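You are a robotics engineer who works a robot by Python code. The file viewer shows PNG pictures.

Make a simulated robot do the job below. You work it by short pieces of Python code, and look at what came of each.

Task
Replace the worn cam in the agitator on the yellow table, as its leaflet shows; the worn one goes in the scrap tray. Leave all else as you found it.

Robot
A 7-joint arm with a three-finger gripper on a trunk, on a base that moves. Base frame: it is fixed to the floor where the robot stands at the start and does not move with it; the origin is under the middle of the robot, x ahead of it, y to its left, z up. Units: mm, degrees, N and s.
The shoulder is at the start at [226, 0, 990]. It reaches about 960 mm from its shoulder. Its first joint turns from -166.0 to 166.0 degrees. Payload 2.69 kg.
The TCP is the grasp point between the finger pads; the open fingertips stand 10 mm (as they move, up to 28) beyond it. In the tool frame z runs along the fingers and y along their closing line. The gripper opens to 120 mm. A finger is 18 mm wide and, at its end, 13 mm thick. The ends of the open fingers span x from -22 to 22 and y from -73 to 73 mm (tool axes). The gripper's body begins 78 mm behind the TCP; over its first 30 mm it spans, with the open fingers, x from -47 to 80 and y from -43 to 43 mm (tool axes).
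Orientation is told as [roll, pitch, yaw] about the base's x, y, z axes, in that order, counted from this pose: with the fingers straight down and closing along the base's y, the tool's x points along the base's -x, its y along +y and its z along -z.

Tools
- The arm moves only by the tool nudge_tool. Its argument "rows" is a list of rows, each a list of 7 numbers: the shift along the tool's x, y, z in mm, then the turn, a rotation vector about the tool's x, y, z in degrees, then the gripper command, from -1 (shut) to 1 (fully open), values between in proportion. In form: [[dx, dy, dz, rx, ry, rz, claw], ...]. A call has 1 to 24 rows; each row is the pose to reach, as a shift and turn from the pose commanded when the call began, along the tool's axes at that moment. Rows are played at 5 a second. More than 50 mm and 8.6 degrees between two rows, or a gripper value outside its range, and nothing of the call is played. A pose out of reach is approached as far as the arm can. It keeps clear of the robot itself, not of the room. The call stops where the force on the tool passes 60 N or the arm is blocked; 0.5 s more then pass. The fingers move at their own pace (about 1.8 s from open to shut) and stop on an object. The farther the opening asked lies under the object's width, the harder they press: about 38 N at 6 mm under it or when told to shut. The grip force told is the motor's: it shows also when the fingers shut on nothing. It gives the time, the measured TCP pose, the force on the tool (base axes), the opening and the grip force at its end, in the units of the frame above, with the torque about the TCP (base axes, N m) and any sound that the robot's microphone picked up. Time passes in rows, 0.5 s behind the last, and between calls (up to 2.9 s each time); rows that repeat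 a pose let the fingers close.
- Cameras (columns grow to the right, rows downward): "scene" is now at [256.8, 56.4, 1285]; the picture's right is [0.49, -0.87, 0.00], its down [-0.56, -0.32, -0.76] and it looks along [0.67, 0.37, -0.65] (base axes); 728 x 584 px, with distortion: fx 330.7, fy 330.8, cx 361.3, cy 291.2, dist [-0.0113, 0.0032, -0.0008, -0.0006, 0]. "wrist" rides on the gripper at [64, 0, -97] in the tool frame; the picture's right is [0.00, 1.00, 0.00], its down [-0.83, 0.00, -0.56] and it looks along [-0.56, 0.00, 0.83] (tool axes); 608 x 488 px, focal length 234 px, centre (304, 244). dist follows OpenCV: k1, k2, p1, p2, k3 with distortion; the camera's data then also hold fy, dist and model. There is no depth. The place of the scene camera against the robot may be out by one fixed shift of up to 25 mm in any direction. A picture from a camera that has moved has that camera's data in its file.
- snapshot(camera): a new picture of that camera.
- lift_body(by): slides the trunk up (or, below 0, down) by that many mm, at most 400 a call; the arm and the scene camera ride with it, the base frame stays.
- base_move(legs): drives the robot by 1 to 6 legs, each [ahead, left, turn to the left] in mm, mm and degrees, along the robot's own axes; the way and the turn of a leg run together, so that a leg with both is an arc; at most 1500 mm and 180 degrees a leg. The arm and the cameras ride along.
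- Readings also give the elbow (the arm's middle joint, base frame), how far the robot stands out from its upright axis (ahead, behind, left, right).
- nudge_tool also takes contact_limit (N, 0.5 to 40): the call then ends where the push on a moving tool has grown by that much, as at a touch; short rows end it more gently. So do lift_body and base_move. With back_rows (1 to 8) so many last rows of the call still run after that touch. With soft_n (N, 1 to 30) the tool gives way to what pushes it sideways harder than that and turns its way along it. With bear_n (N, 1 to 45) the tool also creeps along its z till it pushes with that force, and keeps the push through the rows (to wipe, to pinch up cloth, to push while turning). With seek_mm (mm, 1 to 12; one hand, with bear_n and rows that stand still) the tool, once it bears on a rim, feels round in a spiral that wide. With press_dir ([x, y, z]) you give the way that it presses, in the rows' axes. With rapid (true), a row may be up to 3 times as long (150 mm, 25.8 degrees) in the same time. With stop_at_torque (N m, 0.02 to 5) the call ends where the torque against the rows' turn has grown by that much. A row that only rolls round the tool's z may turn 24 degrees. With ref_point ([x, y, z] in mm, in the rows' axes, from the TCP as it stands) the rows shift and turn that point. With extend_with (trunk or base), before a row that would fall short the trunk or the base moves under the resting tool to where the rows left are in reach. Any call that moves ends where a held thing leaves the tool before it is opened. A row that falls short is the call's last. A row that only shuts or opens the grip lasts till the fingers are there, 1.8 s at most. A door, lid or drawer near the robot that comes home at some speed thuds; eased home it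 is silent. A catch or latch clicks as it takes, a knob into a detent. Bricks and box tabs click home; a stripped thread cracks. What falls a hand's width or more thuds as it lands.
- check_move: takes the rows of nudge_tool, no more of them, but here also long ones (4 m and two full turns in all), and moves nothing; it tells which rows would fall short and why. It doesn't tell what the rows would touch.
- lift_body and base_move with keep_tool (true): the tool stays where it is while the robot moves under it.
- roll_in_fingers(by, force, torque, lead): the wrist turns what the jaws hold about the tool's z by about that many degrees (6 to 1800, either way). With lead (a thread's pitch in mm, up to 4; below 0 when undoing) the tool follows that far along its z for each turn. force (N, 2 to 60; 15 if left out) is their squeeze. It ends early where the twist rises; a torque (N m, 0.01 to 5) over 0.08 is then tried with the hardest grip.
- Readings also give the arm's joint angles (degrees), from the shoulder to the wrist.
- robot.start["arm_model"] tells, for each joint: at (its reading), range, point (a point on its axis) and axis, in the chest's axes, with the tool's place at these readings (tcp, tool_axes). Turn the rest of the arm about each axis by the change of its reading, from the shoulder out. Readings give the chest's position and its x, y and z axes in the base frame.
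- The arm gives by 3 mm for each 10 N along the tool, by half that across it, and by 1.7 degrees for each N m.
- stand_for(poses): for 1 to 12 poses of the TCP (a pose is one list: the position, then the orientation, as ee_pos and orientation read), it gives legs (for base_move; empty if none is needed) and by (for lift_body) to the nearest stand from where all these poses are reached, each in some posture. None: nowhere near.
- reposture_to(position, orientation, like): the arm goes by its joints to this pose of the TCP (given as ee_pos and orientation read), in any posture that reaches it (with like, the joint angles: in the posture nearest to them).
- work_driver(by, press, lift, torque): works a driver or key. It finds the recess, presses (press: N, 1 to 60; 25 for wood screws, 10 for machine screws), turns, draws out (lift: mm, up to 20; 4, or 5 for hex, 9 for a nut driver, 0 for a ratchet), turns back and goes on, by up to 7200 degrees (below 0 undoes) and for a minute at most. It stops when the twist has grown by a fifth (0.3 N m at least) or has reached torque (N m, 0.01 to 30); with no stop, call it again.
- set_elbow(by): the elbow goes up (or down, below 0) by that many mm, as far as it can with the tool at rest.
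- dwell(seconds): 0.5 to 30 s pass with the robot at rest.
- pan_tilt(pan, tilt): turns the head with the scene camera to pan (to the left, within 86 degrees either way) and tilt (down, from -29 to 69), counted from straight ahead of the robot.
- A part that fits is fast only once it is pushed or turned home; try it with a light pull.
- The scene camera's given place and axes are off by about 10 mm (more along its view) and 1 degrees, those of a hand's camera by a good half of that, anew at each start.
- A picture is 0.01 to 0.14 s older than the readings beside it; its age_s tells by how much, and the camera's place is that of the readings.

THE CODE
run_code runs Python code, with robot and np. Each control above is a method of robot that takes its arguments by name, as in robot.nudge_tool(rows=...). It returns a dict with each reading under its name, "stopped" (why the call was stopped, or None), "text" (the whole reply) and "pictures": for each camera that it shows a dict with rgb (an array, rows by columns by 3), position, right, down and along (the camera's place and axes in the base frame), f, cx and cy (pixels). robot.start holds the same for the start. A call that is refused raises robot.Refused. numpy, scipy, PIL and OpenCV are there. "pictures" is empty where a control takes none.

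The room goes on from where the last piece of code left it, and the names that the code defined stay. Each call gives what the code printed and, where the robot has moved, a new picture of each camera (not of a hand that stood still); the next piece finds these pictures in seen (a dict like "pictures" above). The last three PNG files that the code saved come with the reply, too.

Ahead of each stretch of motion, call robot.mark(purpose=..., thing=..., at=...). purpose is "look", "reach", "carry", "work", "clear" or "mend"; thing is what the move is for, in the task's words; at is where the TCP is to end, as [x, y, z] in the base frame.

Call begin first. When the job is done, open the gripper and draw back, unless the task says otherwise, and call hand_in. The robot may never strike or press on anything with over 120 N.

Request:
begin()

```text
The code runs in /workdir/runs/start0.
t: 0.0
ee_pos: [611.6, -193.3, 999.4]
orientation: [-0.1, 0.1, 0.0]
wrist_force: [0.2, 1.0, -0.1]
ft_torque: [0.0, 0.02, 0.01]
width: 120.0
grasp_force: 0.0
joint angles: [-26.4, 101.4, 61.2, 104.8, 70.0, 114.0, 94.4]
elbow: [553.6, 129.0, 1078.9]
trunk travel left (down, up): [-567.0, 46.0]
robot x, y, heading: [-2.1, 1.4, -0.1]
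stands out: [658.0, 306.0, 306.0, 306.0]
chest position: [126.6, 0.5, 990.1]
chest axes: [[1.0, 0.0, 0.0], [0.0, 1.0, 0.0], [0.0, 0.0, 1.0]]
head pan, tilt: [29.2, 40.2]
at 0 s; pictures: scene, wrist
```

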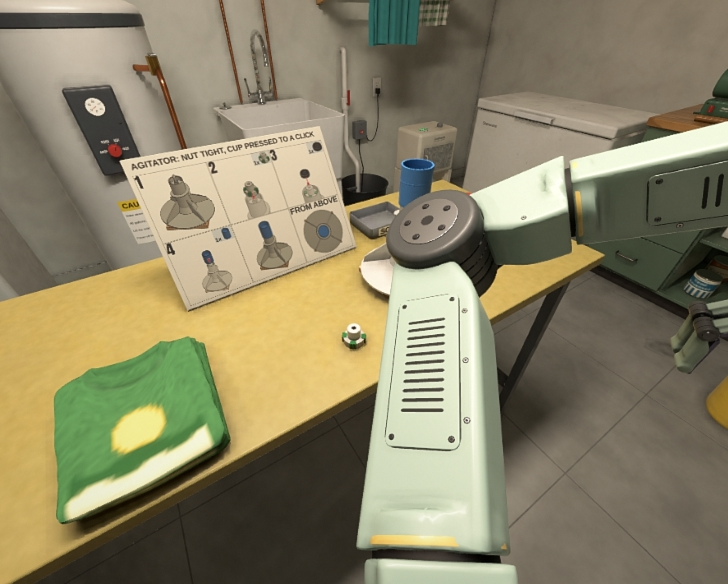

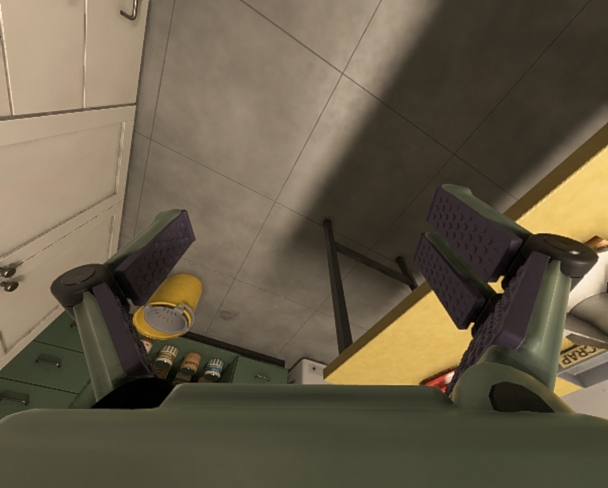

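```python
import numpy as np, cv2, json
from PIL import Image
s=robot.start
print(s.keys())
print(s['arm_model'])
for k,p in s['pictures'].items():
    print(k,{a:b for a,b in p.items() if a!='rgb'})
def crop(rgb,box,sc,name):
    im=Image.fromarray(rgb).crop(box)
    im=im.resize((int(im.width*sc),int(im.height*sc)),Image.LANCZOS); im.save(name)
rgb=s['pictures']['scene']['rgb']
crop(rgb,(110,115,370,320),5,'a.png')
crop(rgb,(320,140,480,370),5,'b.png')
```

```text
dict_keys(['stopped', 'text', 't', 'ee_pos', 'orientation', 'wrist_force', 'ft_torque', 'width', 'grasp_force', 'joint angles', 'elbow', 'trunk travel left (down, up)', 'robot x, y, heading', 'stands out', 'chest position', 'chest axes', 'head pan, tilt', 'pictures', 'arm_model'])
{'at': [-26.39, 101.41, 61.16, 104.77, 70.04, 113.97, 94.41], 'range': [[-164.0, 164.0], [-66.0, 124.0], [-147.0, 147.0], [2.0, 147.0], [-164.0, 164.0], [-115.0, 115.0], [-172.0, 172.0]], 'point': [[100.0, 0.0, 100.0], [100.0, 0.0, 0.0], [194.8, 47.0, 21.4], [426.8, 127.6, 87.9], [467.6, 30.1, 145.7], [484.7, -192.8, 245.3], [484.7, -192.9, 175.3]], 'axis': [[0.0, 0.0, -1.0], [0.4444, -0.8958, 0.0], [0.8781, 0.4356, 0.1978], [0.3696, -0.3551, -0.8587], [0.0699, -0.9108, 0.4068], [0.9971, 0.0766, 0.0], [0.0, -0.0006, -1.0]], 'slides': [False, False, False, False, False, False, False], 'tcp': [484.7, -193.0, 9.9], 'tool_axes': [[-1.0, 0.0003, 0.0], [0.0003, 1.0, -0.0006], [0.0, -0.0006, -1.0]]}
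scene {'position': array([ 256.8,   56.4, 1285. ]), 'right': array([ 0.4884, -0.8726,  0.    ]), 'down': array([-0.5631, -0.3152, -0.7639]), 'along': array([ 0.6666,  0.3731, -0.6454]), 'f': 330.7, 'cx': 361.3, 'cy': 291.2, 'fy': 330.8, 'dist': array([-0.0113,  0.0032, -0.0008, -0.0006,  0.    ]), 'model': 'radial', 'age_s': 0.037}
wrist {'position': array([ 546.9, -194.2, 1097.5]), 'right': array([-5.6e-03,  1.0e+00,  8.0e-04]), 'down': array([0.8301, 0.0042, 0.5576]), 'along': array([ 0.5575,  0.0038, -0.8302]), 'f': 234.1, 'cx': 304.0, 'cy': 244.0, 'age_s': 0.025}
at 0 s; pictures: a.png, b.png
```

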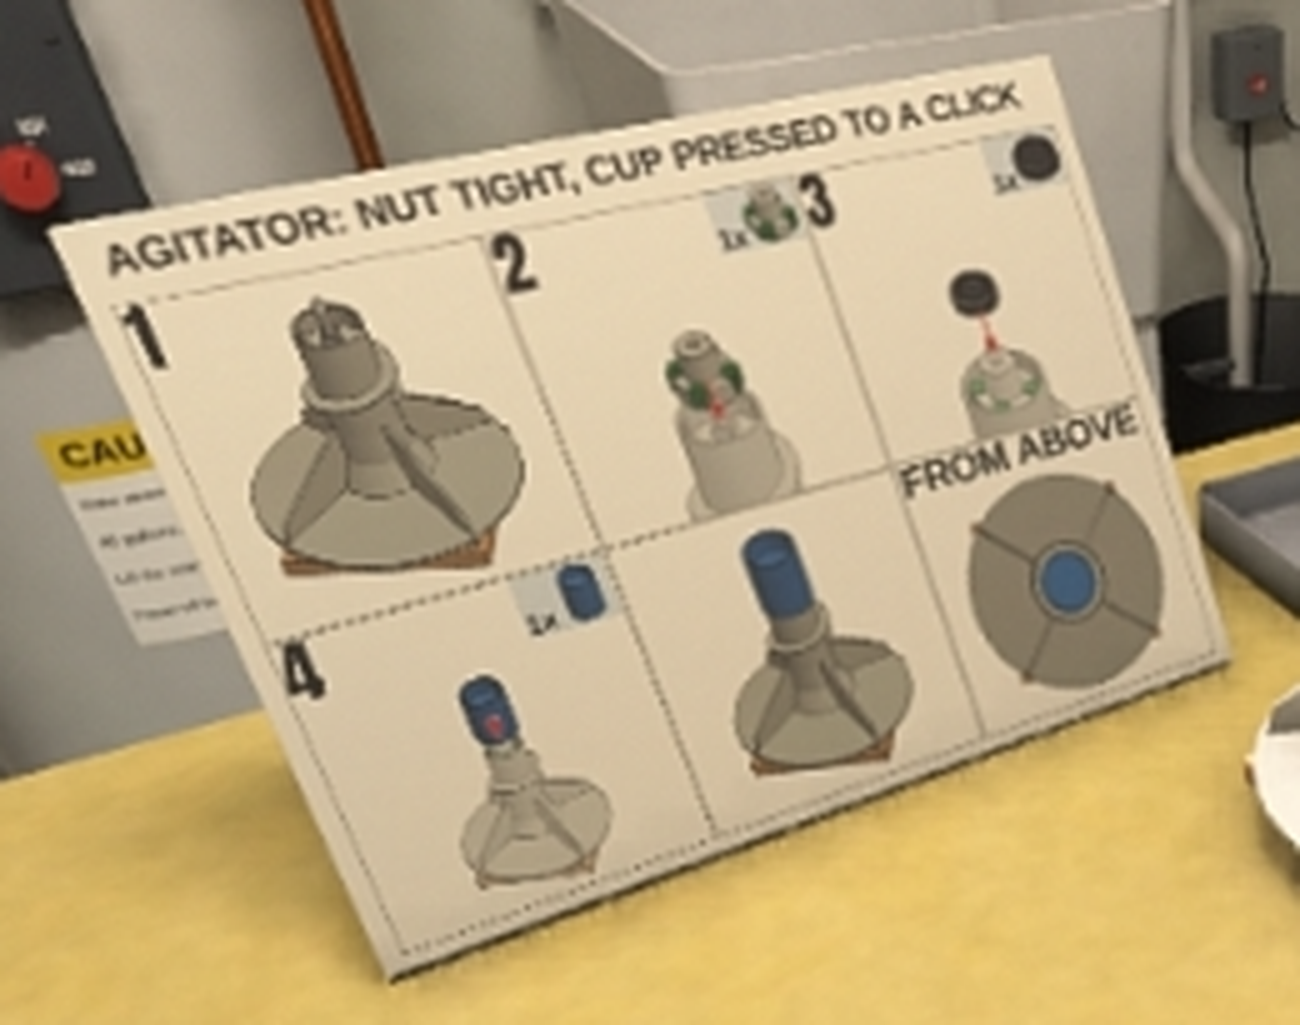

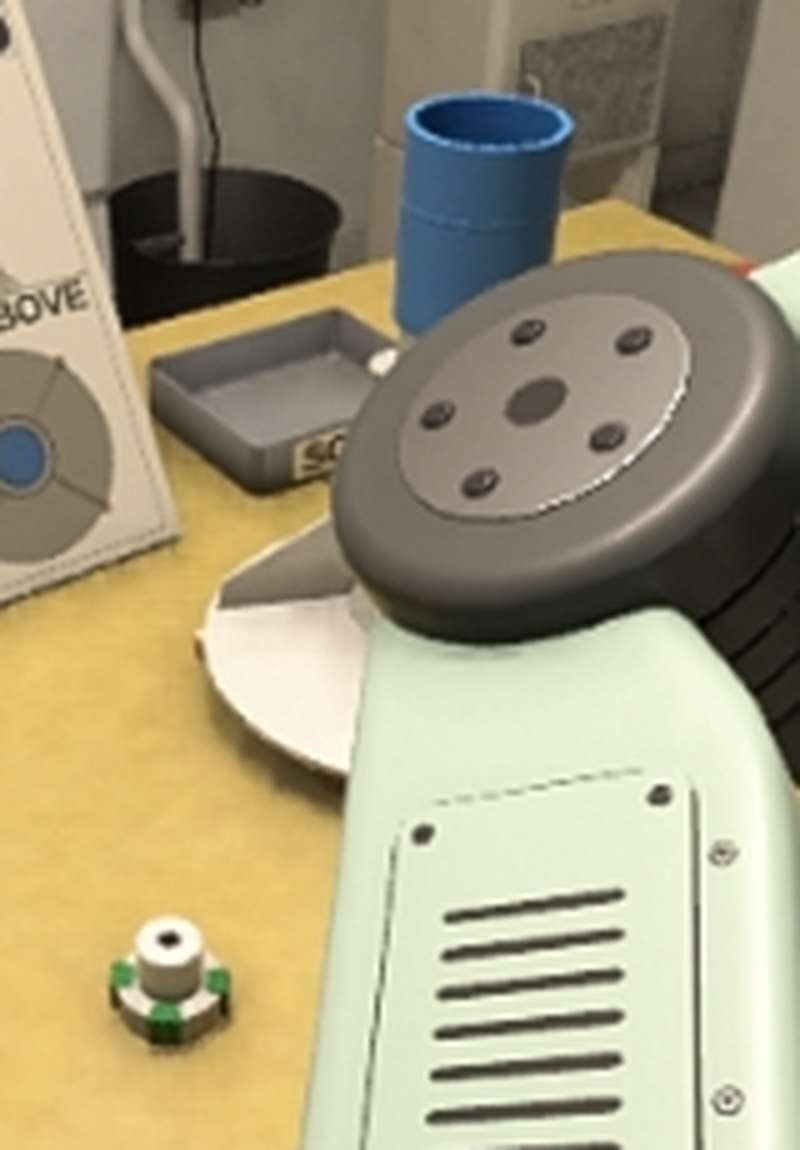

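```python
def snap(cam,n=1):
    ps=[robot.snapshot(camera=cam)['pictures'][cam] for i in range(n)]
    p=dict(ps[-1]); p['rgb']=np.mean([q['rgb'].astype(float) for q in ps],axis=0).round().astype(np.uint8)
    return p
S0=snap('scene',8)
W0=snap('wrist',4)
src=np.float32([[120,160.5],[319.5,126.2],[355.6,247.5],[188,310.5]])
dst=np.float32([[0,0],[1500,0],[1500,1050],[0,1050]])
H=cv2.getPerspectiveTransform(src,dst)
Image.fromarray(cv2.warpPerspective(S0['rgb'],H,(1500,1050),flags=cv2.INTER_CUBIC)).save('a.png')
crop(W0['rgb'],(400,120,608,420),4,'b.png')
crop(S0['rgb'],(330,310,380,360),16,'c.png')
def ray(p,u,v):
    if 'dist' in p:
        K=np.array([[p['f'],0,p['cx']],[0,p.get('fy',p['f']),p['cy']],[0,0,1]])
        x,y=cv2.undistortPoints(np.array([[[u,v]]],float),K,np.array(p['dist']))[0,0]
    else:
        x=(u-p['cx'])/p['f']; y=(v-p['cy'])/p['f']
    d=x*np.array(p['right'])+y*np.array(p['down'])+np.array(p['along'])
    return np.array(p['position'],float),d/np.linalg.norm(d)
def onz(p,u,v,z):
    o,d=ray(p,u,v); return o+d*(z-o[2])/d[2]
def proj(p,X):
    X=np.atleast_2d(X)-np.array(p['position'])
    c=np.stack([X@p['right'],X@p['down'],X@p['along']],1)
    K=np.array([[p['f'],0,p['cx']],[0,p.get('fy',p['f']),p['cy']],[0,0,1]])
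    return cv2.projectPoints(c,np.zeros(3),np.zeros(3),K,np.array(p.get('dist',np.zeros(5)),float))[0].reshape(-1,2)
def tri(obs):
    A=np.zeros((3,3));b=np.zeros(3)
    for p,u,v in obs:
        o,d=ray(p,u,v); M=np.eye(3)-np.outer(d,d); A+=M; b+=M@o
    X=np.linalg.solve(A,b)
    return X,[np.round(proj(p,X)[0]-[u,v],1) for p,u,v in obs]
print(tri([(S0,604,254),(W0,325,378)]))
for z in (700,750,800,850):
    print(z,[onz(S0,*uv,z).round() for uv in [(604,254),(353,340),(0,577),(378,385),(188,310),(355,248)]])
    print('  w',[onz(W0,*uv,z).round() for uv in [(325,378),(608,143)]])
```

```text
(array([1156.28622228, -138.73323507,  809.76006709]), [array([-2.4,  4.7]), array([-0. ,  5.8])])
700 [array([1398., -190.,  700.]), array([698., 325., 700.]), array([ 95., 528., 700.]), array([617., 219., 700.]), array([578., 747., 700.]), array([1040.,  518.,  700.])]
  w [array([1350., -120.,  700.]), array([618., 289., 700.])]
750 [array([1300., -169.,  750.]), array([660., 302., 750.]), array([109., 488., 750.]), array([586., 205., 750.]), array([550., 688., 750.]), array([973., 479., 750.])]
  w [array([1249., -129.,  750.]), array([609., 228., 750.])]
800 [array([1203., -148.,  800.]), array([622., 279., 800.]), array([122., 448., 800.]), array([556., 191., 800.]), array([523., 629., 800.]), array([906., 439., 800.])]
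  w [array([1148., -138.,  800.]), array([600., 168., 800.])]
850 [array([1105., -127.,  850.]), array([585., 256., 850.]), array([136., 407., 850.]), array([525., 177., 850.]), array([495., 570., 850.]), array([839., 400., 850.])]
  w [array([1047., -148.,  850.]), array([591., 107., 850.])]
at 0 s; pictures: a.png, b.png, c.png
```

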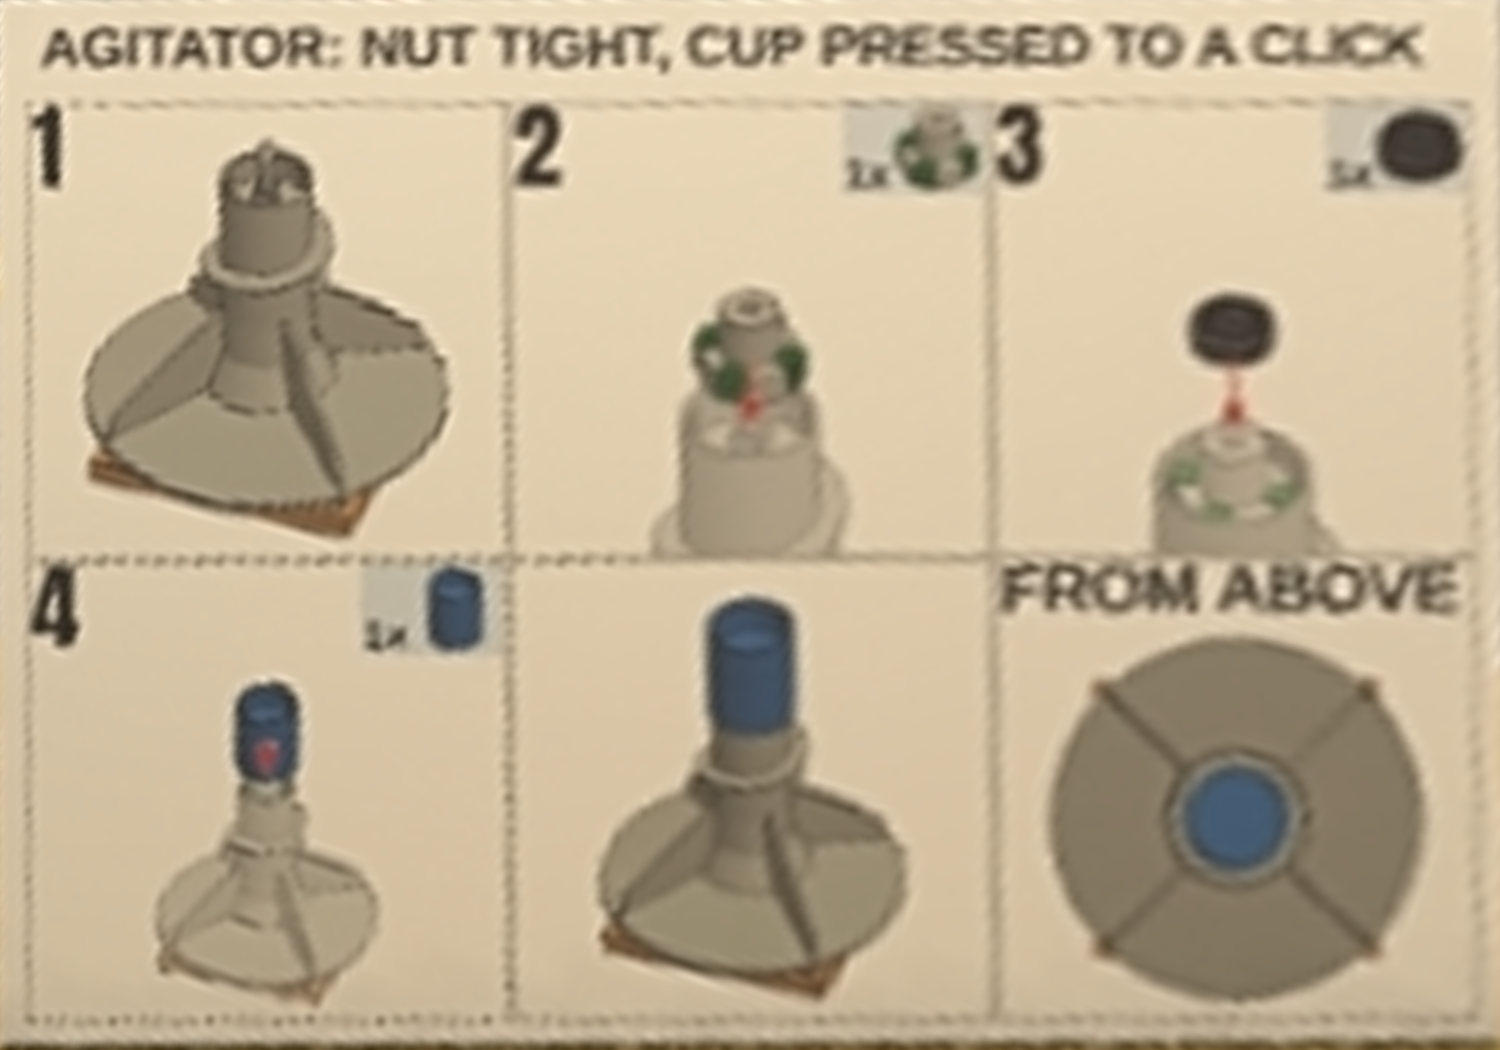

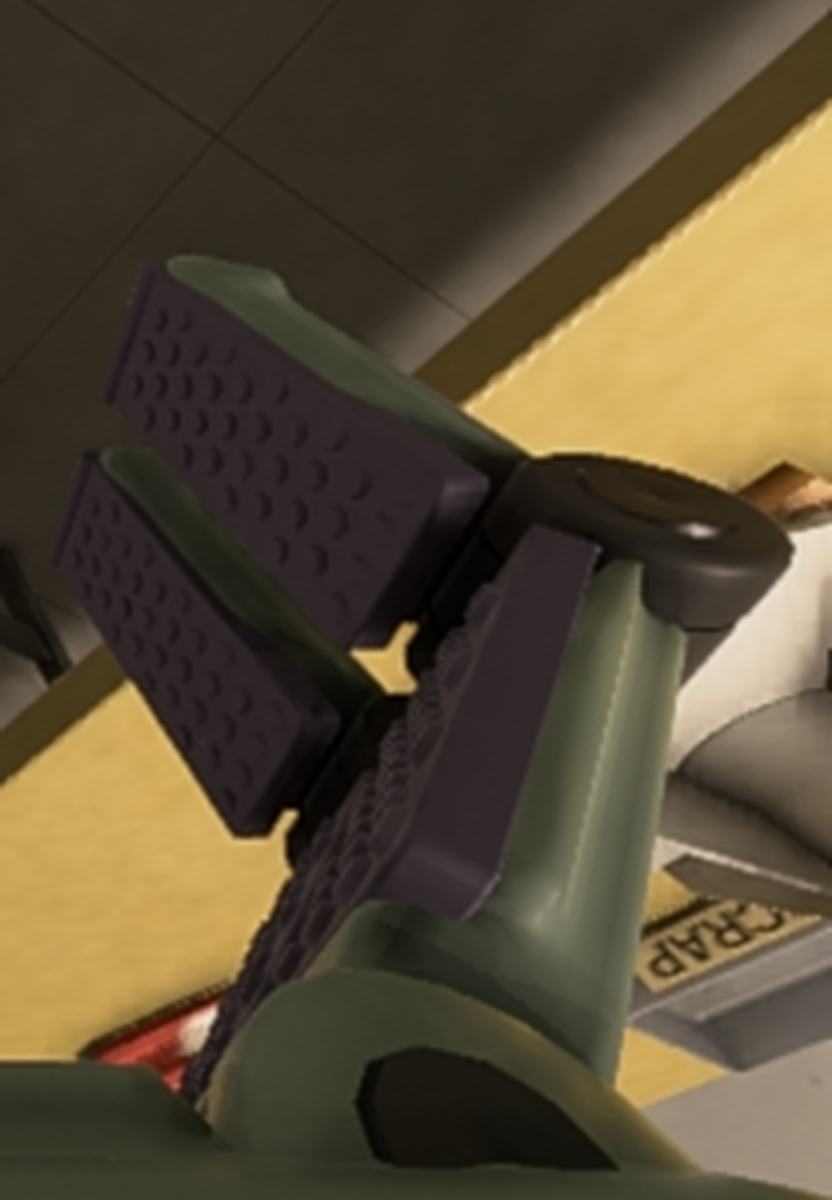

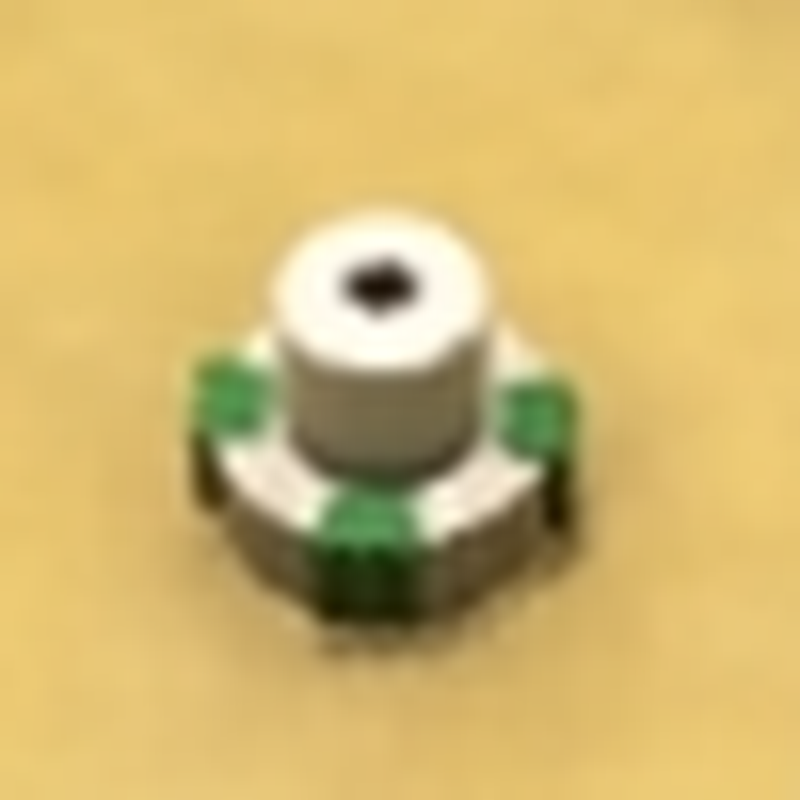

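```python
from scipy.spatial.transform import Rotation as Rot
for z in (980,1000,1020,1040,1060,1080):
    c=onz(S0,417.8,164,z); l=onz(S0,401,163.3,z); r=onz(S0,434.6,164.7,z)
    print(z,c.round(),np.linalg.norm(l-r).round(1))
print('skirt',[onz(S0,*uv,820).round() for uv in [(360.3,268),(365,256),(385,243),(368,283),(389,295)]])
print('tray top',[onz(S0,*uv,828).round() for uv in [(350,213),(387,202),(372,230)]],'bottom',onz(S0,372,238.5,800).round())
print('cam',onz(S0,354,341,806).round(), onz(S0,353.8,328,835).round())
print('label',onz(W0,580,357,812).round(),onz(W0,582,386,828).round())
print('board corner',onz(W0,596,236,812).round(), onz(S0,359.5,269,812).round())
print('red',onz(W0,420,384,805).round())
AM=s['arm_model']
def fk(q,chest_pos,chest_axes):
    R=np.eye(3); t=np.zeros(3); pts=[]
    for i in range(7):
        a=np.array(AM['axis'][i]); a=a/np.linalg.norm(a); p=np.array(AM['point'][i])
        pts.append(R@p+t)
        Ri=Rot.from_rotvec(a*np.radians(q[i]-AM['at'][i])).as_matrix()
        t=R@(p-Ri@p)+t; R=R@Ri
    C=np.array(chest_axes).T
    tcp=C@(R@np.array(AM['tcp'])+t)+chest_pos
    return tcp,C@R@np.array(AM['tool_axes']).T,[C@p+chest_pos for p in pts]
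R0=np.diag([-1.,1,-1])
def Rof(o): return Rot.from_euler('xyz',o,degrees=True).as_matrix()@R0
def oof(R): return Rot.from_matrix(R@R0.T).as_euler('xyz',degrees=True)
print(fk(s['joint angles'],np.array(s['chest position']),s['chest axes']))
```

```text
980 [1096.  356.  980.] 87.7
1000 [1041.  336. 1000.] 81.9
1020 [ 986.  317. 1020.] 76.2
1040 [ 931.  297. 1040.] 70.4
1060 [ 876.  277. 1060.] 64.7
1080 [ 821.  258. 1080.] 58.9
skirt [array([810., 369., 820.]), array([860., 384., 820.]), array([939., 367., 820.]), array([769., 326., 820.]), array([755., 267., 820.])]
tray top [array([1027.,  526.,  828.]), array([1148.,  462.,  828.]), array([970., 422., 828.])] bottom [972. 422. 800.]
cam [616. 274. 806.] [622. 277. 835.]
label [1032.  410.  812.] [1126.  461.  828.]
board corner [723. 227. 812.] [815. 374. 812.]
red [1166.  102.  805.]
(array([ 611.07601964, -192.28440443,  999.66840715]), array([[-9.99999444e-01,  5.46589125e-04, -9.50729557e-04],
       [ 5.46016375e-04,  9.99999895e-01,  6.02370290e-04],
       [ 9.51238363e-04,  6.01850841e-04, -9.99999547e-01]]), [array([2.2660e+02, 5.0000e-01, 1.0901e+03]), array([2.266e+02, 5.000e-01, 9.901e+02]), array([ 321.39513968,   47.51820475, 1011.48153211]), array([ 553.40055076,  128.15513064, 1077.91785809]), array([ 594.20304678,   30.60743545, 1135.63556319]), array([ 611.29984602, -192.36744245, 1235.06837106]), array([ 611.23327049, -192.38327648, 1165.06833308])])
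at 0 s; pictures: none, as the robot has not moved
```

```python
from scipy.optimize import least_squares
RNG=np.array(AM['range'])
def chest(x,y,h,z=990.1):
    c,s_=np.cos(np.radians(h)),np.sin(np.radians(h))
    return np.array([x+128.7*c,y+128.7*s_,z]),[[c,s_,0],[-s_,c,0],[0,0,1]]
def ik(P,R,ch,q0,w=0.02):
    def f(q):
        t,Rr,_=fk(q,*ch)
        return np.r_[t-P,Rot.from_matrix(Rr@R.T).as_rotvec()*300,w*(q-q0)]
    r=least_squares(f,np.clip(q0,RNG[:,0]+3.1,RNG[:,1]-3.1),bounds=(RNG[:,0]+3,RNG[:,1]-3))
    return r.x,np.linalg.norm(r.fun[:6])
poses={'cup':(865,275,1045),'cuphi':(865,275,1125),'nut':(865,275,990),'tray':(1045,440,825),'trayhi':(1045,440,950),'cam':(620,276,825),'park':(700,370,885)}
print(robot.stand_for(poses=[list(p)+[0,0,20] for p in poses.values()]))
for st in [(200,0,10),(260,-20,25),(300,-40,30),(340,-70,40),(280,20,15),(330,0,20)]:
    print(st,'n',round(st[0]*.483+st[1]*.876))
    q0=np.array(s['joint angles'])
    for k,p in poses.items():
        ch=chest(*st,z=1030)
        q,e=ik(np.array(p),Rof([0,0,25]),ch,q0)
        print('  ',k,q.round(),round(e,1),fk(q,*ch)[2][3].round())
```

```text
{'stopped': None, 'text': 'legs: [[525.0, -75.0, 0.0], [0.0, 0.0, 15.0]]\nby: 0.0', 'legs': [[525.0, -75.0, 0.0], [0.0, 0.0, 15.0]], 'by': 0.0, 'pictures': {}}
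(200, 0, 10) n 97
   cup [-65. 105.  67.  90.  74. 112. 134.] 0.0 [ 545.  364. 1136.]
   cuphi [-65. 118.  70.  80.  64. 112. 140.] 0.0 [ 540.  331. 1211.]
   nut [-65.  97.  67.  96.  81. 112. 131.] 0.0 [ 547.  376. 1085.]
   tray [-39.  92.  90.  34.  90.  90. 169.] 24.6 [ 687.  289. 1045.]
   trayhi [-39. 101.  85.  32.  90.  99. 169.] 36.0 [ 684.  281. 1102.]
   cam [-109.   77.   79.  141.   90.  107.  134.] 0.0 [285. 365. 958.]
   park [-95.  81.  70. 116.  89. 112. 145.] 0.0 [365. 394. 985.]
(260, -20, 25) n 108
   cup [-54. 104.  63. 102.  69. 112. 125.] 0.0 [ 563.  410. 1134.]
   cuphi [-55. 117.  64.  91.  60. 112. 131.] 0.0 [ 553.  379. 1209.]
   nut [-54.  96.  65. 107.  76. 112. 123.] 0.0 [ 566.  421. 1083.]
   tray [-32.  90.  84.  50.  94.  95. 162.] 0.0 [ 694.  359. 1033.]
   trayhi [-28. 100.  80.  40.  91. 104. 166.] 0.0 [ 710.  336. 1098.]
   cam [-97.  75.  78. 144.  86. 110. 133.] 29.0 [311. 392. 947.]
   park [-86.  81.  70. 127.  85. 112. 140.] 0.0 [369. 422. 983.]
(300, -40, 30) n 110
   cup [-54. 104.  62. 106.  67. 112. 124.] 0.0 [ 566.  414. 1133.]
   cuphi [-55. 117.  61.  96.  58. 112. 130.] 0.0 [ 556.  384. 1208.]
   nut [-54.  96.  64. 112.  74. 112. 122.] 0.0 [ 569.  425. 1081.]
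   tray [-34.  89.  83.  60.  94.  95. 159.] 0.0 [ 689.  381. 1029.]
   trayhi [-30.  99.  78.  53.  90. 105. 162.] 0.0 [ 703.  365. 1093.]
   cam [-98.  74.  77. 144.  85. 112. 139.] 41.1 [312. 370. 936.]
   park [-87.  80.  69. 130.  84. 112. 142.] 0.0 [368. 408. 982.]
(340, -70, 40) n 103
   cup [-46. 104.  60. 109.  66. 112. 123.] 0.0 [ 569.  420. 1132.]
   cuphi [-48. 117.  60.  99.  56. 112. 129.] 0.0 [ 558.  389. 1207.]
   nut [-46.  96.  63. 115.  72. 112. 121.] 0.0 [ 572.  431. 1081.]
   tray [-27.  89.  83.  66.  94.  96. 157.] 0.0 [ 688.  395. 1028.]
   trayhi [-24.  98.  77.  59.  89. 105. 159.] 0.0 [ 701.  381. 1090.]
   cam [-91.  74.  77. 144.  83. 112. 142.] 49.6 [312. 361. 938.]
   park [-80.  80.  69. 132.  83. 112. 143.] 0.0 [368. 404. 982.]
(280, 20, 15) n 153
   cup [-69. 104.  61. 107.  67. 112. 123.] 0.0 [ 568.  419. 1133.]
   cuphi [-70. 117.  61.  97.  57. 112. 129.] 0.0 [ 557.  389. 1208.]
   nut [-69.  96.  63. 113.  73. 112. 121.] 0.0 [ 572.  430. 1081.]
   tray [-49.  89.  83.  62.  94.  96. 158.] 0.0 [ 688.  388. 1028.]
   trayhi [-46.  98.  77.  55.  90. 105. 160.] 0.0 [ 702.  373. 1090.]
   cam [-113.   74.   77.  144.   84.  112.  139.] 45.6 [315. 375. 937.]
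   park [-102.   80.   69.  131.   84.  112.  142.] 0.0 [369. 412. 982.]
(330, 0, 20) n 159
   cup [-71. 103.  58. 114.  63. 112. 123.] 0.0 [ 572.  425. 1131.]
   cuphi [-73. 116.  57. 104.  54. 112. 129.] 0.0 [ 560.  394. 1206.]
   nut [-70.  95.  61. 120.  70. 112. 120.] 0.0 [ 575.  435. 1079.]
   tray [-53.  88.  83.  74.  94.  96. 154.] 0.0 [ 687.  411. 1022.]
   trayhi [-50.  97.  75.  68.  89. 107. 156.] 0.0 [ 701.  400. 1081.]
   cam [-118.   74.   77.  144.   82.  112.  148.] 60.1 [308. 336. 940.]
   park [-105.   80.   69.  135.   82.  112.  146.] 0.0 [367. 389. 981.]
at 0 s; pictures: scene, wrist
```

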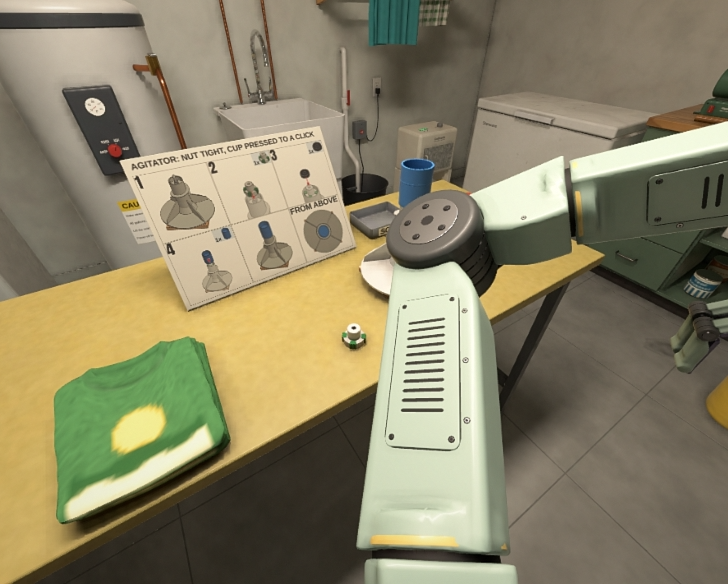

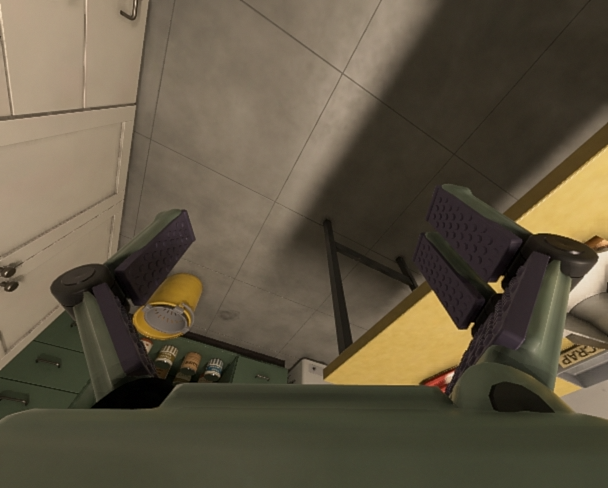

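```python
from scipy.spatial.transform import Slerp
ST={'r':s}
def upd(r,show=True):
    ST['r']=r
    if show: print(r['text'])
    return r
def cur():
    r=ST['r']; return np.array(r['ee_pos'],float),Rof(r['orientation'])
def claw(w): return float(np.clip(w/60.-1,-1,1))
def mkrows(poses,P0=None,Rc=None):
    if P0 is None: P0,Rc=cur()
    rows=[]
    for P,R,c in poses:
        rows.append([float(x) for x in np.r_[Rc.T@(np.array(P)-P0),Rot.from_matrix(Rc.T@R).as_rotvec(degrees=True),c]])
    return rows
def path(wps,c0,step=42,astep=7.5,blend=30,P0=None,Rc=None,ease=True):
    # wps: list of (P,R,claw); rounded corners, eased ends
    if P0 is None: P0,Rc=cur()
    Ps=[P0]+[np.array(w[0],float) for w in wps]; Rs=[Rc]+[w[1] for w in wps]; Cs=[c0]+[w[2] for w in wps]
    L=[0]
    for i in range(1,len(Ps)):
        a=np.degrees(Rot.from_matrix(Rs[i-1].T@Rs[i]).magnitude())
        L.append(L[-1]+max(np.linalg.norm(Ps[i]-Ps[i-1]),a*step/astep,1e-3))
    L=np.array(L); Ps=np.array(Ps)
    lin=lambda u: np.array([np.interp(u,L,Ps[:,k]) for k in range(3)])
    def pos(u):
        for i in range(1,len(L)-1):
            b=min(blend,(L[i]-L[i-1])/2,(L[i+1]-L[i])/2)
            if b>0 and abs(u-L[i])<b:
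                t=(u-L[i]+b)/(2*b); return (1-t)**2*lin(L[i]-b)+2*t*(1-t)*Ps[i]+t*t*lin(L[i]+b)
        return lin(u)
    sl=Slerp(L,Rot.from_matrix(np.array(Rs)))
    n=1
    while True:
        w=np.ones(n)
        if ease and n>=3: w[0]=.5; w[-1]=.4
        if ease and n>=6: w[0]=.4; w[1]=.8; w[-2]=.7; w[-1]=.3
        if L[-1]/w.sum()<=step: break
        n+=1
    us=np.minimum(np.cumsum(w)/w.sum()*L[-1],L[-1])
    return [(pos(u),sl(u).as_matrix(),float(np.interp(u,L,Cs))) for u in us]
def D(yaw): return Rof([0,0,yaw])
rows=mkrows(path([((560,20,1090),D(15),1)],1))
print(robot.check_move(rows=rows)['text'])
st=(410,-190,35)
for k,p in poses.items():
    ch=chest(*st,z=1030)
    q,e=ik(np.array(p),D(60),ch,np.array(s['joint angles']))
    print('  ',k,q.round(),round(e,1),fk(q,*ch)[2][3].round())
c,s_=np.cos(np.radians(35)),np.sin(np.radians(35))
print(np.array([[c,-s_],[s_,c]])@[560,20]+[410,-190], np.array([[c,s_],[-s_,c]])@(np.array([865,275])-[410,-190]))
```

```text
every row is in reach
   cup [-71. 104.  62. 105.  68. 112. 113.] 0.0 [ 535.  282. 1133.]
   cuphi [-72. 117.  62.  94.  58. 112. 119.] 0.0 [ 538.  250. 1208.]
   nut [-70.  96.  64. 110.  75. 112. 111.] 0.0 [ 533.  293. 1082.]
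   tray [-40.  89.  83.  55.  94.  95. 141.] 0.0 [ 722.  281. 1030.]
   trayhi [-37.  99.  79.  47.  91. 105. 144.] 0.0 [ 741.  267. 1095.]
   cam [-117.   77.   79.  136.   91.  107.  138.] 0.0 [302. 137. 958.]
   park [-95.  81.  70. 114.  90. 112. 138.] 0.0 [392. 236. 986.]
[857.25361607 147.58584524] [639.42722305 119.92842205]
at 0 s; pictures: scene, wrist
```

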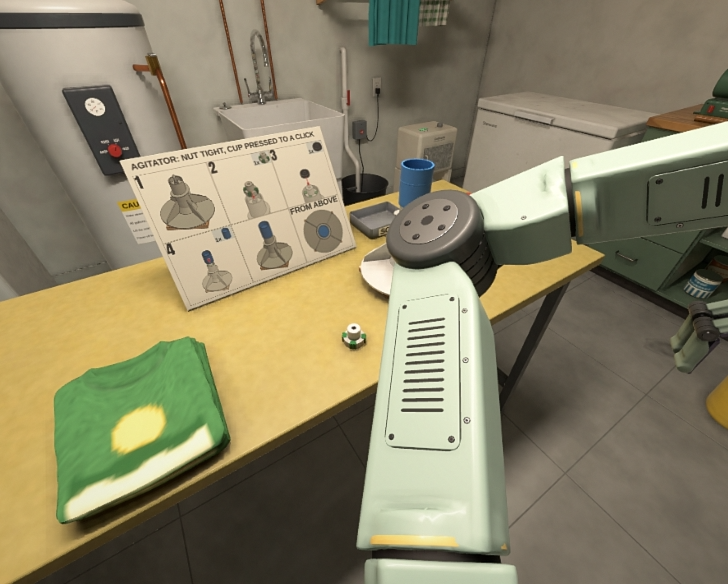

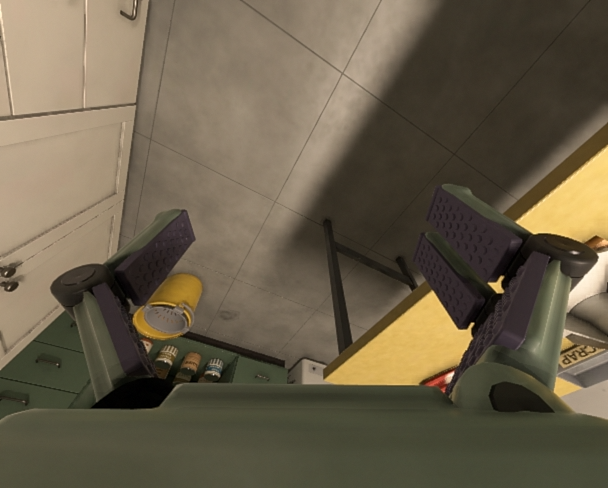

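```python
robot.mark(purpose='reach',thing='agitator cup',at=[580,90,1120])
upd(robot.lift_body(by=42))
rows=mkrows(path([((580,90,1120),D(20),1)],1))
print(robot.check_move(rows=rows)['text'])
r=upd(robot.nudge_tool(rows=rows))
```

```text
t: 1.1
ee_pos: [611.6, -193.6, 1040.8]
orientation: [-0.1, 0.1, 0.0]
wrist_force: [-0.4, -0.4, -0.2]
ft_torque: [0.03, 0.02, 0.02]
width: 120.0
grasp_force: 0.1
joint angles: [-26.4, 101.6, 61.2, 104.6, 69.9, 113.9, 94.5]
elbow: [552.1, 131.2, 1118.0]
trunk travel left (down, up): [-609.0, 4.0]
robot x, y, heading: [-2.1, 1.4, -0.1]
stands out: [658.0, 306.0, 306.0, 306.0]
chest position: [126.5, -0.2, 1030.0]
chest axes: [[1.0, 0.0, -0.0002], [0.0, 1.0, 0.0], [0.0002, 0.0, 1.0]]
head pan, tilt: [29.2, 40.2]
every row is in reach
t: 3.5
ee_pos: [578.3, 91.1, 1121.3]
orientation: [-0.2, 0.1, 19.7]
wrist_force: [0.2, -0.3, 0.0]
ft_torque: [-0.04, 0.03, 0.02]
width: 120.0
grasp_force: 0.1
joint angles: [-75.2, 113.4, 54.5, 106.4, 54.5, 113.5, 113.8]
elbow: [334.5, 299.5, 1193.9]
joints allow a turn about the tool's z of: [60.0, 0.0]
trunk travel left (down, up): [-609.0, 4.0]
robot x, y, heading: [-2.1, 1.4, -0.1]
stands out: [630.0, 306.0, 377.0, 306.0]
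chest position: [125.9, -0.5, 1032.5]
chest axes: [[1.0, 0.0, 0.0], [0.0, 1.0, 0.0], [0.0, 0.0, 1.0]]
head pan, tilt: [29.2, 40.2]
at 4 s; pictures: scene, wrist
```

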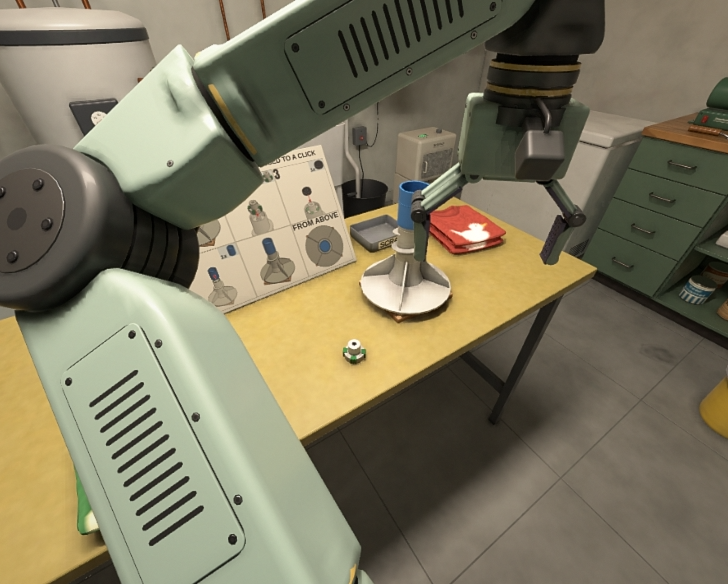

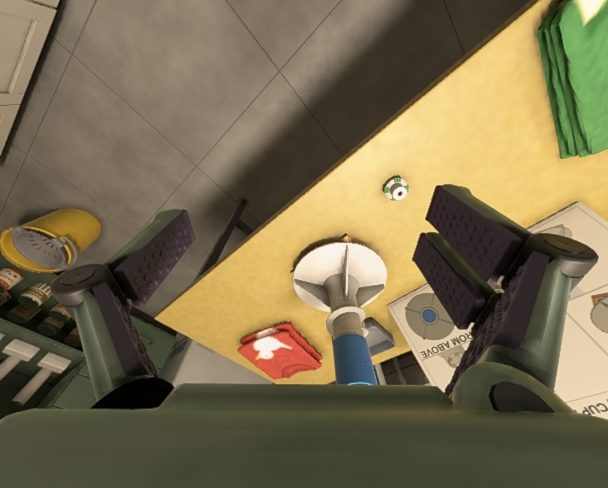

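```python
S1=snap('scene',6); W1=snap('wrist',6); r1=ST['r']
crop(S1['rgb'],(330,170,510,380),6,'a.png')
crop(W1['rgb'],(270,160,450,400),5,'b.png')
print(tri([(S0,353.8,328),(S1,354.5,344),(W1,399.7,193.5)]))
print(tri([(S1,597,269),(W1,156,317),(S0,604,254)]))
print(tri([(S1,323.5,245.5),(W1,429,316),(S0,323.5,231)]))
```

```text
(array([598.46004351, 261.16574884, 863.61940883]), [array([0.7, 0.5]), array([0.3, 0.6]), array([1.4, 0.9])])
(array([1042.136909  , -109.88018818,  878.73602386]), [array([-4.4,  1.5]), array([-6.9,  2.8]), array([-2.7,  0.9])])
(array([819.77726805, 475.14638478, 881.73383898]), [array([1.3, 1.9]), array([2.6, 3.5]), array([0. , 1.3])])
at 4 s; pictures: a.png, b.png
```

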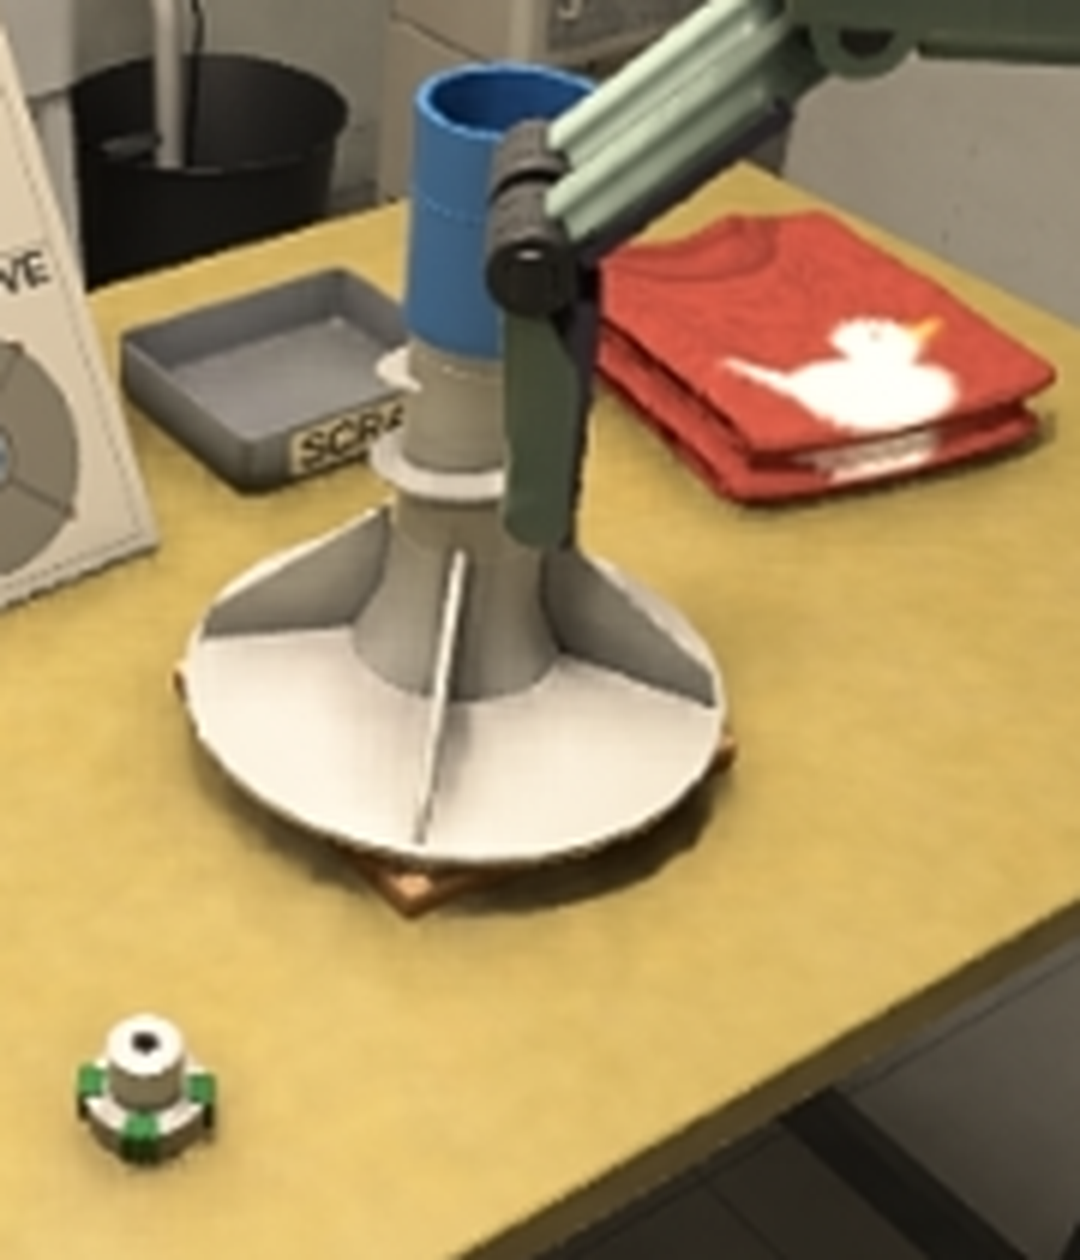

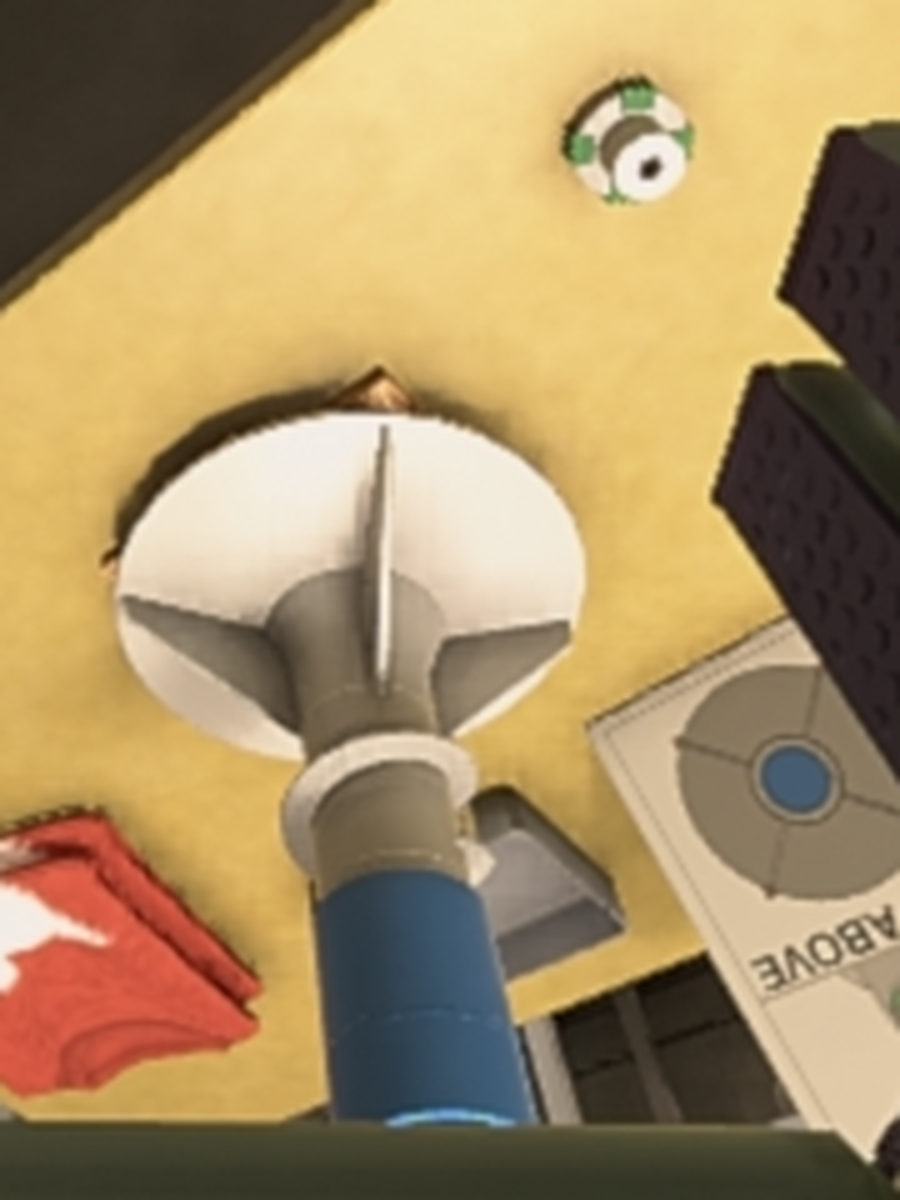

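```python
print('board',tri([(W0,596.2,235.5),(W1,346.2,233.4)]),tri([(S1,398.7,322.2),(W1,346.2,233.4)]),tri([(S1,398.7,322.2),(W0,596.2,235.5)]))
print('leaf',tri([(S1,356.3,261.3),(W1,387.4,304.4),(S0,355.6,247.5)]))
print('red corner',tri([(W0,420,384),(W1,237,349)]))
print('corner',tri([(W0,325,378),(W1,156,317)]))
for z in (1040,1060,1080,1100):
    print(z,onz(S0,417.5,166.8,z).round(),onz(S1,414.5,192.5,z).round(),onz(W1,359.5,383,z).round())
crop(W0['rgb'],(300,340,380,400),12,'a.png')
crop(W1['rgb'],(130,290,210,350),12,'b.png')
crop(S1['rgb'],(560,240,640,300),12,'c.png')
```

```text
board (array([723.54478832, 233.4465431 , 806.91203128]), [array([ 0.2, -0.8]), array([-0.2,  0.5])]) (array([701.24743353, 217.66689811, 850.41822853]), [array([0.6, 0.5]), array([0.7, 0.5])]) (array([726.27868773, 228.51560688, 815.73056568]), [array([-0.5,  2.8]), array([1.9, 4. ])])
leaf (array([853.82293526, 404.10106578, 839.30438261]), [array([0.4, 1.3]), array([1.9, 2.3]), array([0.9, 1. ])])
red corner (array([1181.4353687 ,  103.68500366,  808.8407746 ]), [array([-0.2,  4.5]), array([ 1.9, -3.4])])
corner (array([1154.64237302, -137.09653638,  794.94113049]), [array([ 0.2, -0.7]), array([-0.5,  0.5])])
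1040 [ 915.  291. 1040.] [ 886.  282. 1040.] [ 839.  274. 1040.]
1060 [ 862.  272. 1060.] [ 843.  266. 1060.] [ 803.  251. 1060.]
1080 [ 808.  253. 1080.] [ 799.  250. 1080.] [ 767.  228. 1080.]
1100 [ 754.  234. 1100.] [ 755.  235. 1100.] [ 731.  205. 1100.]
at 4 s; pictures: a.png, b.png, c.png
```

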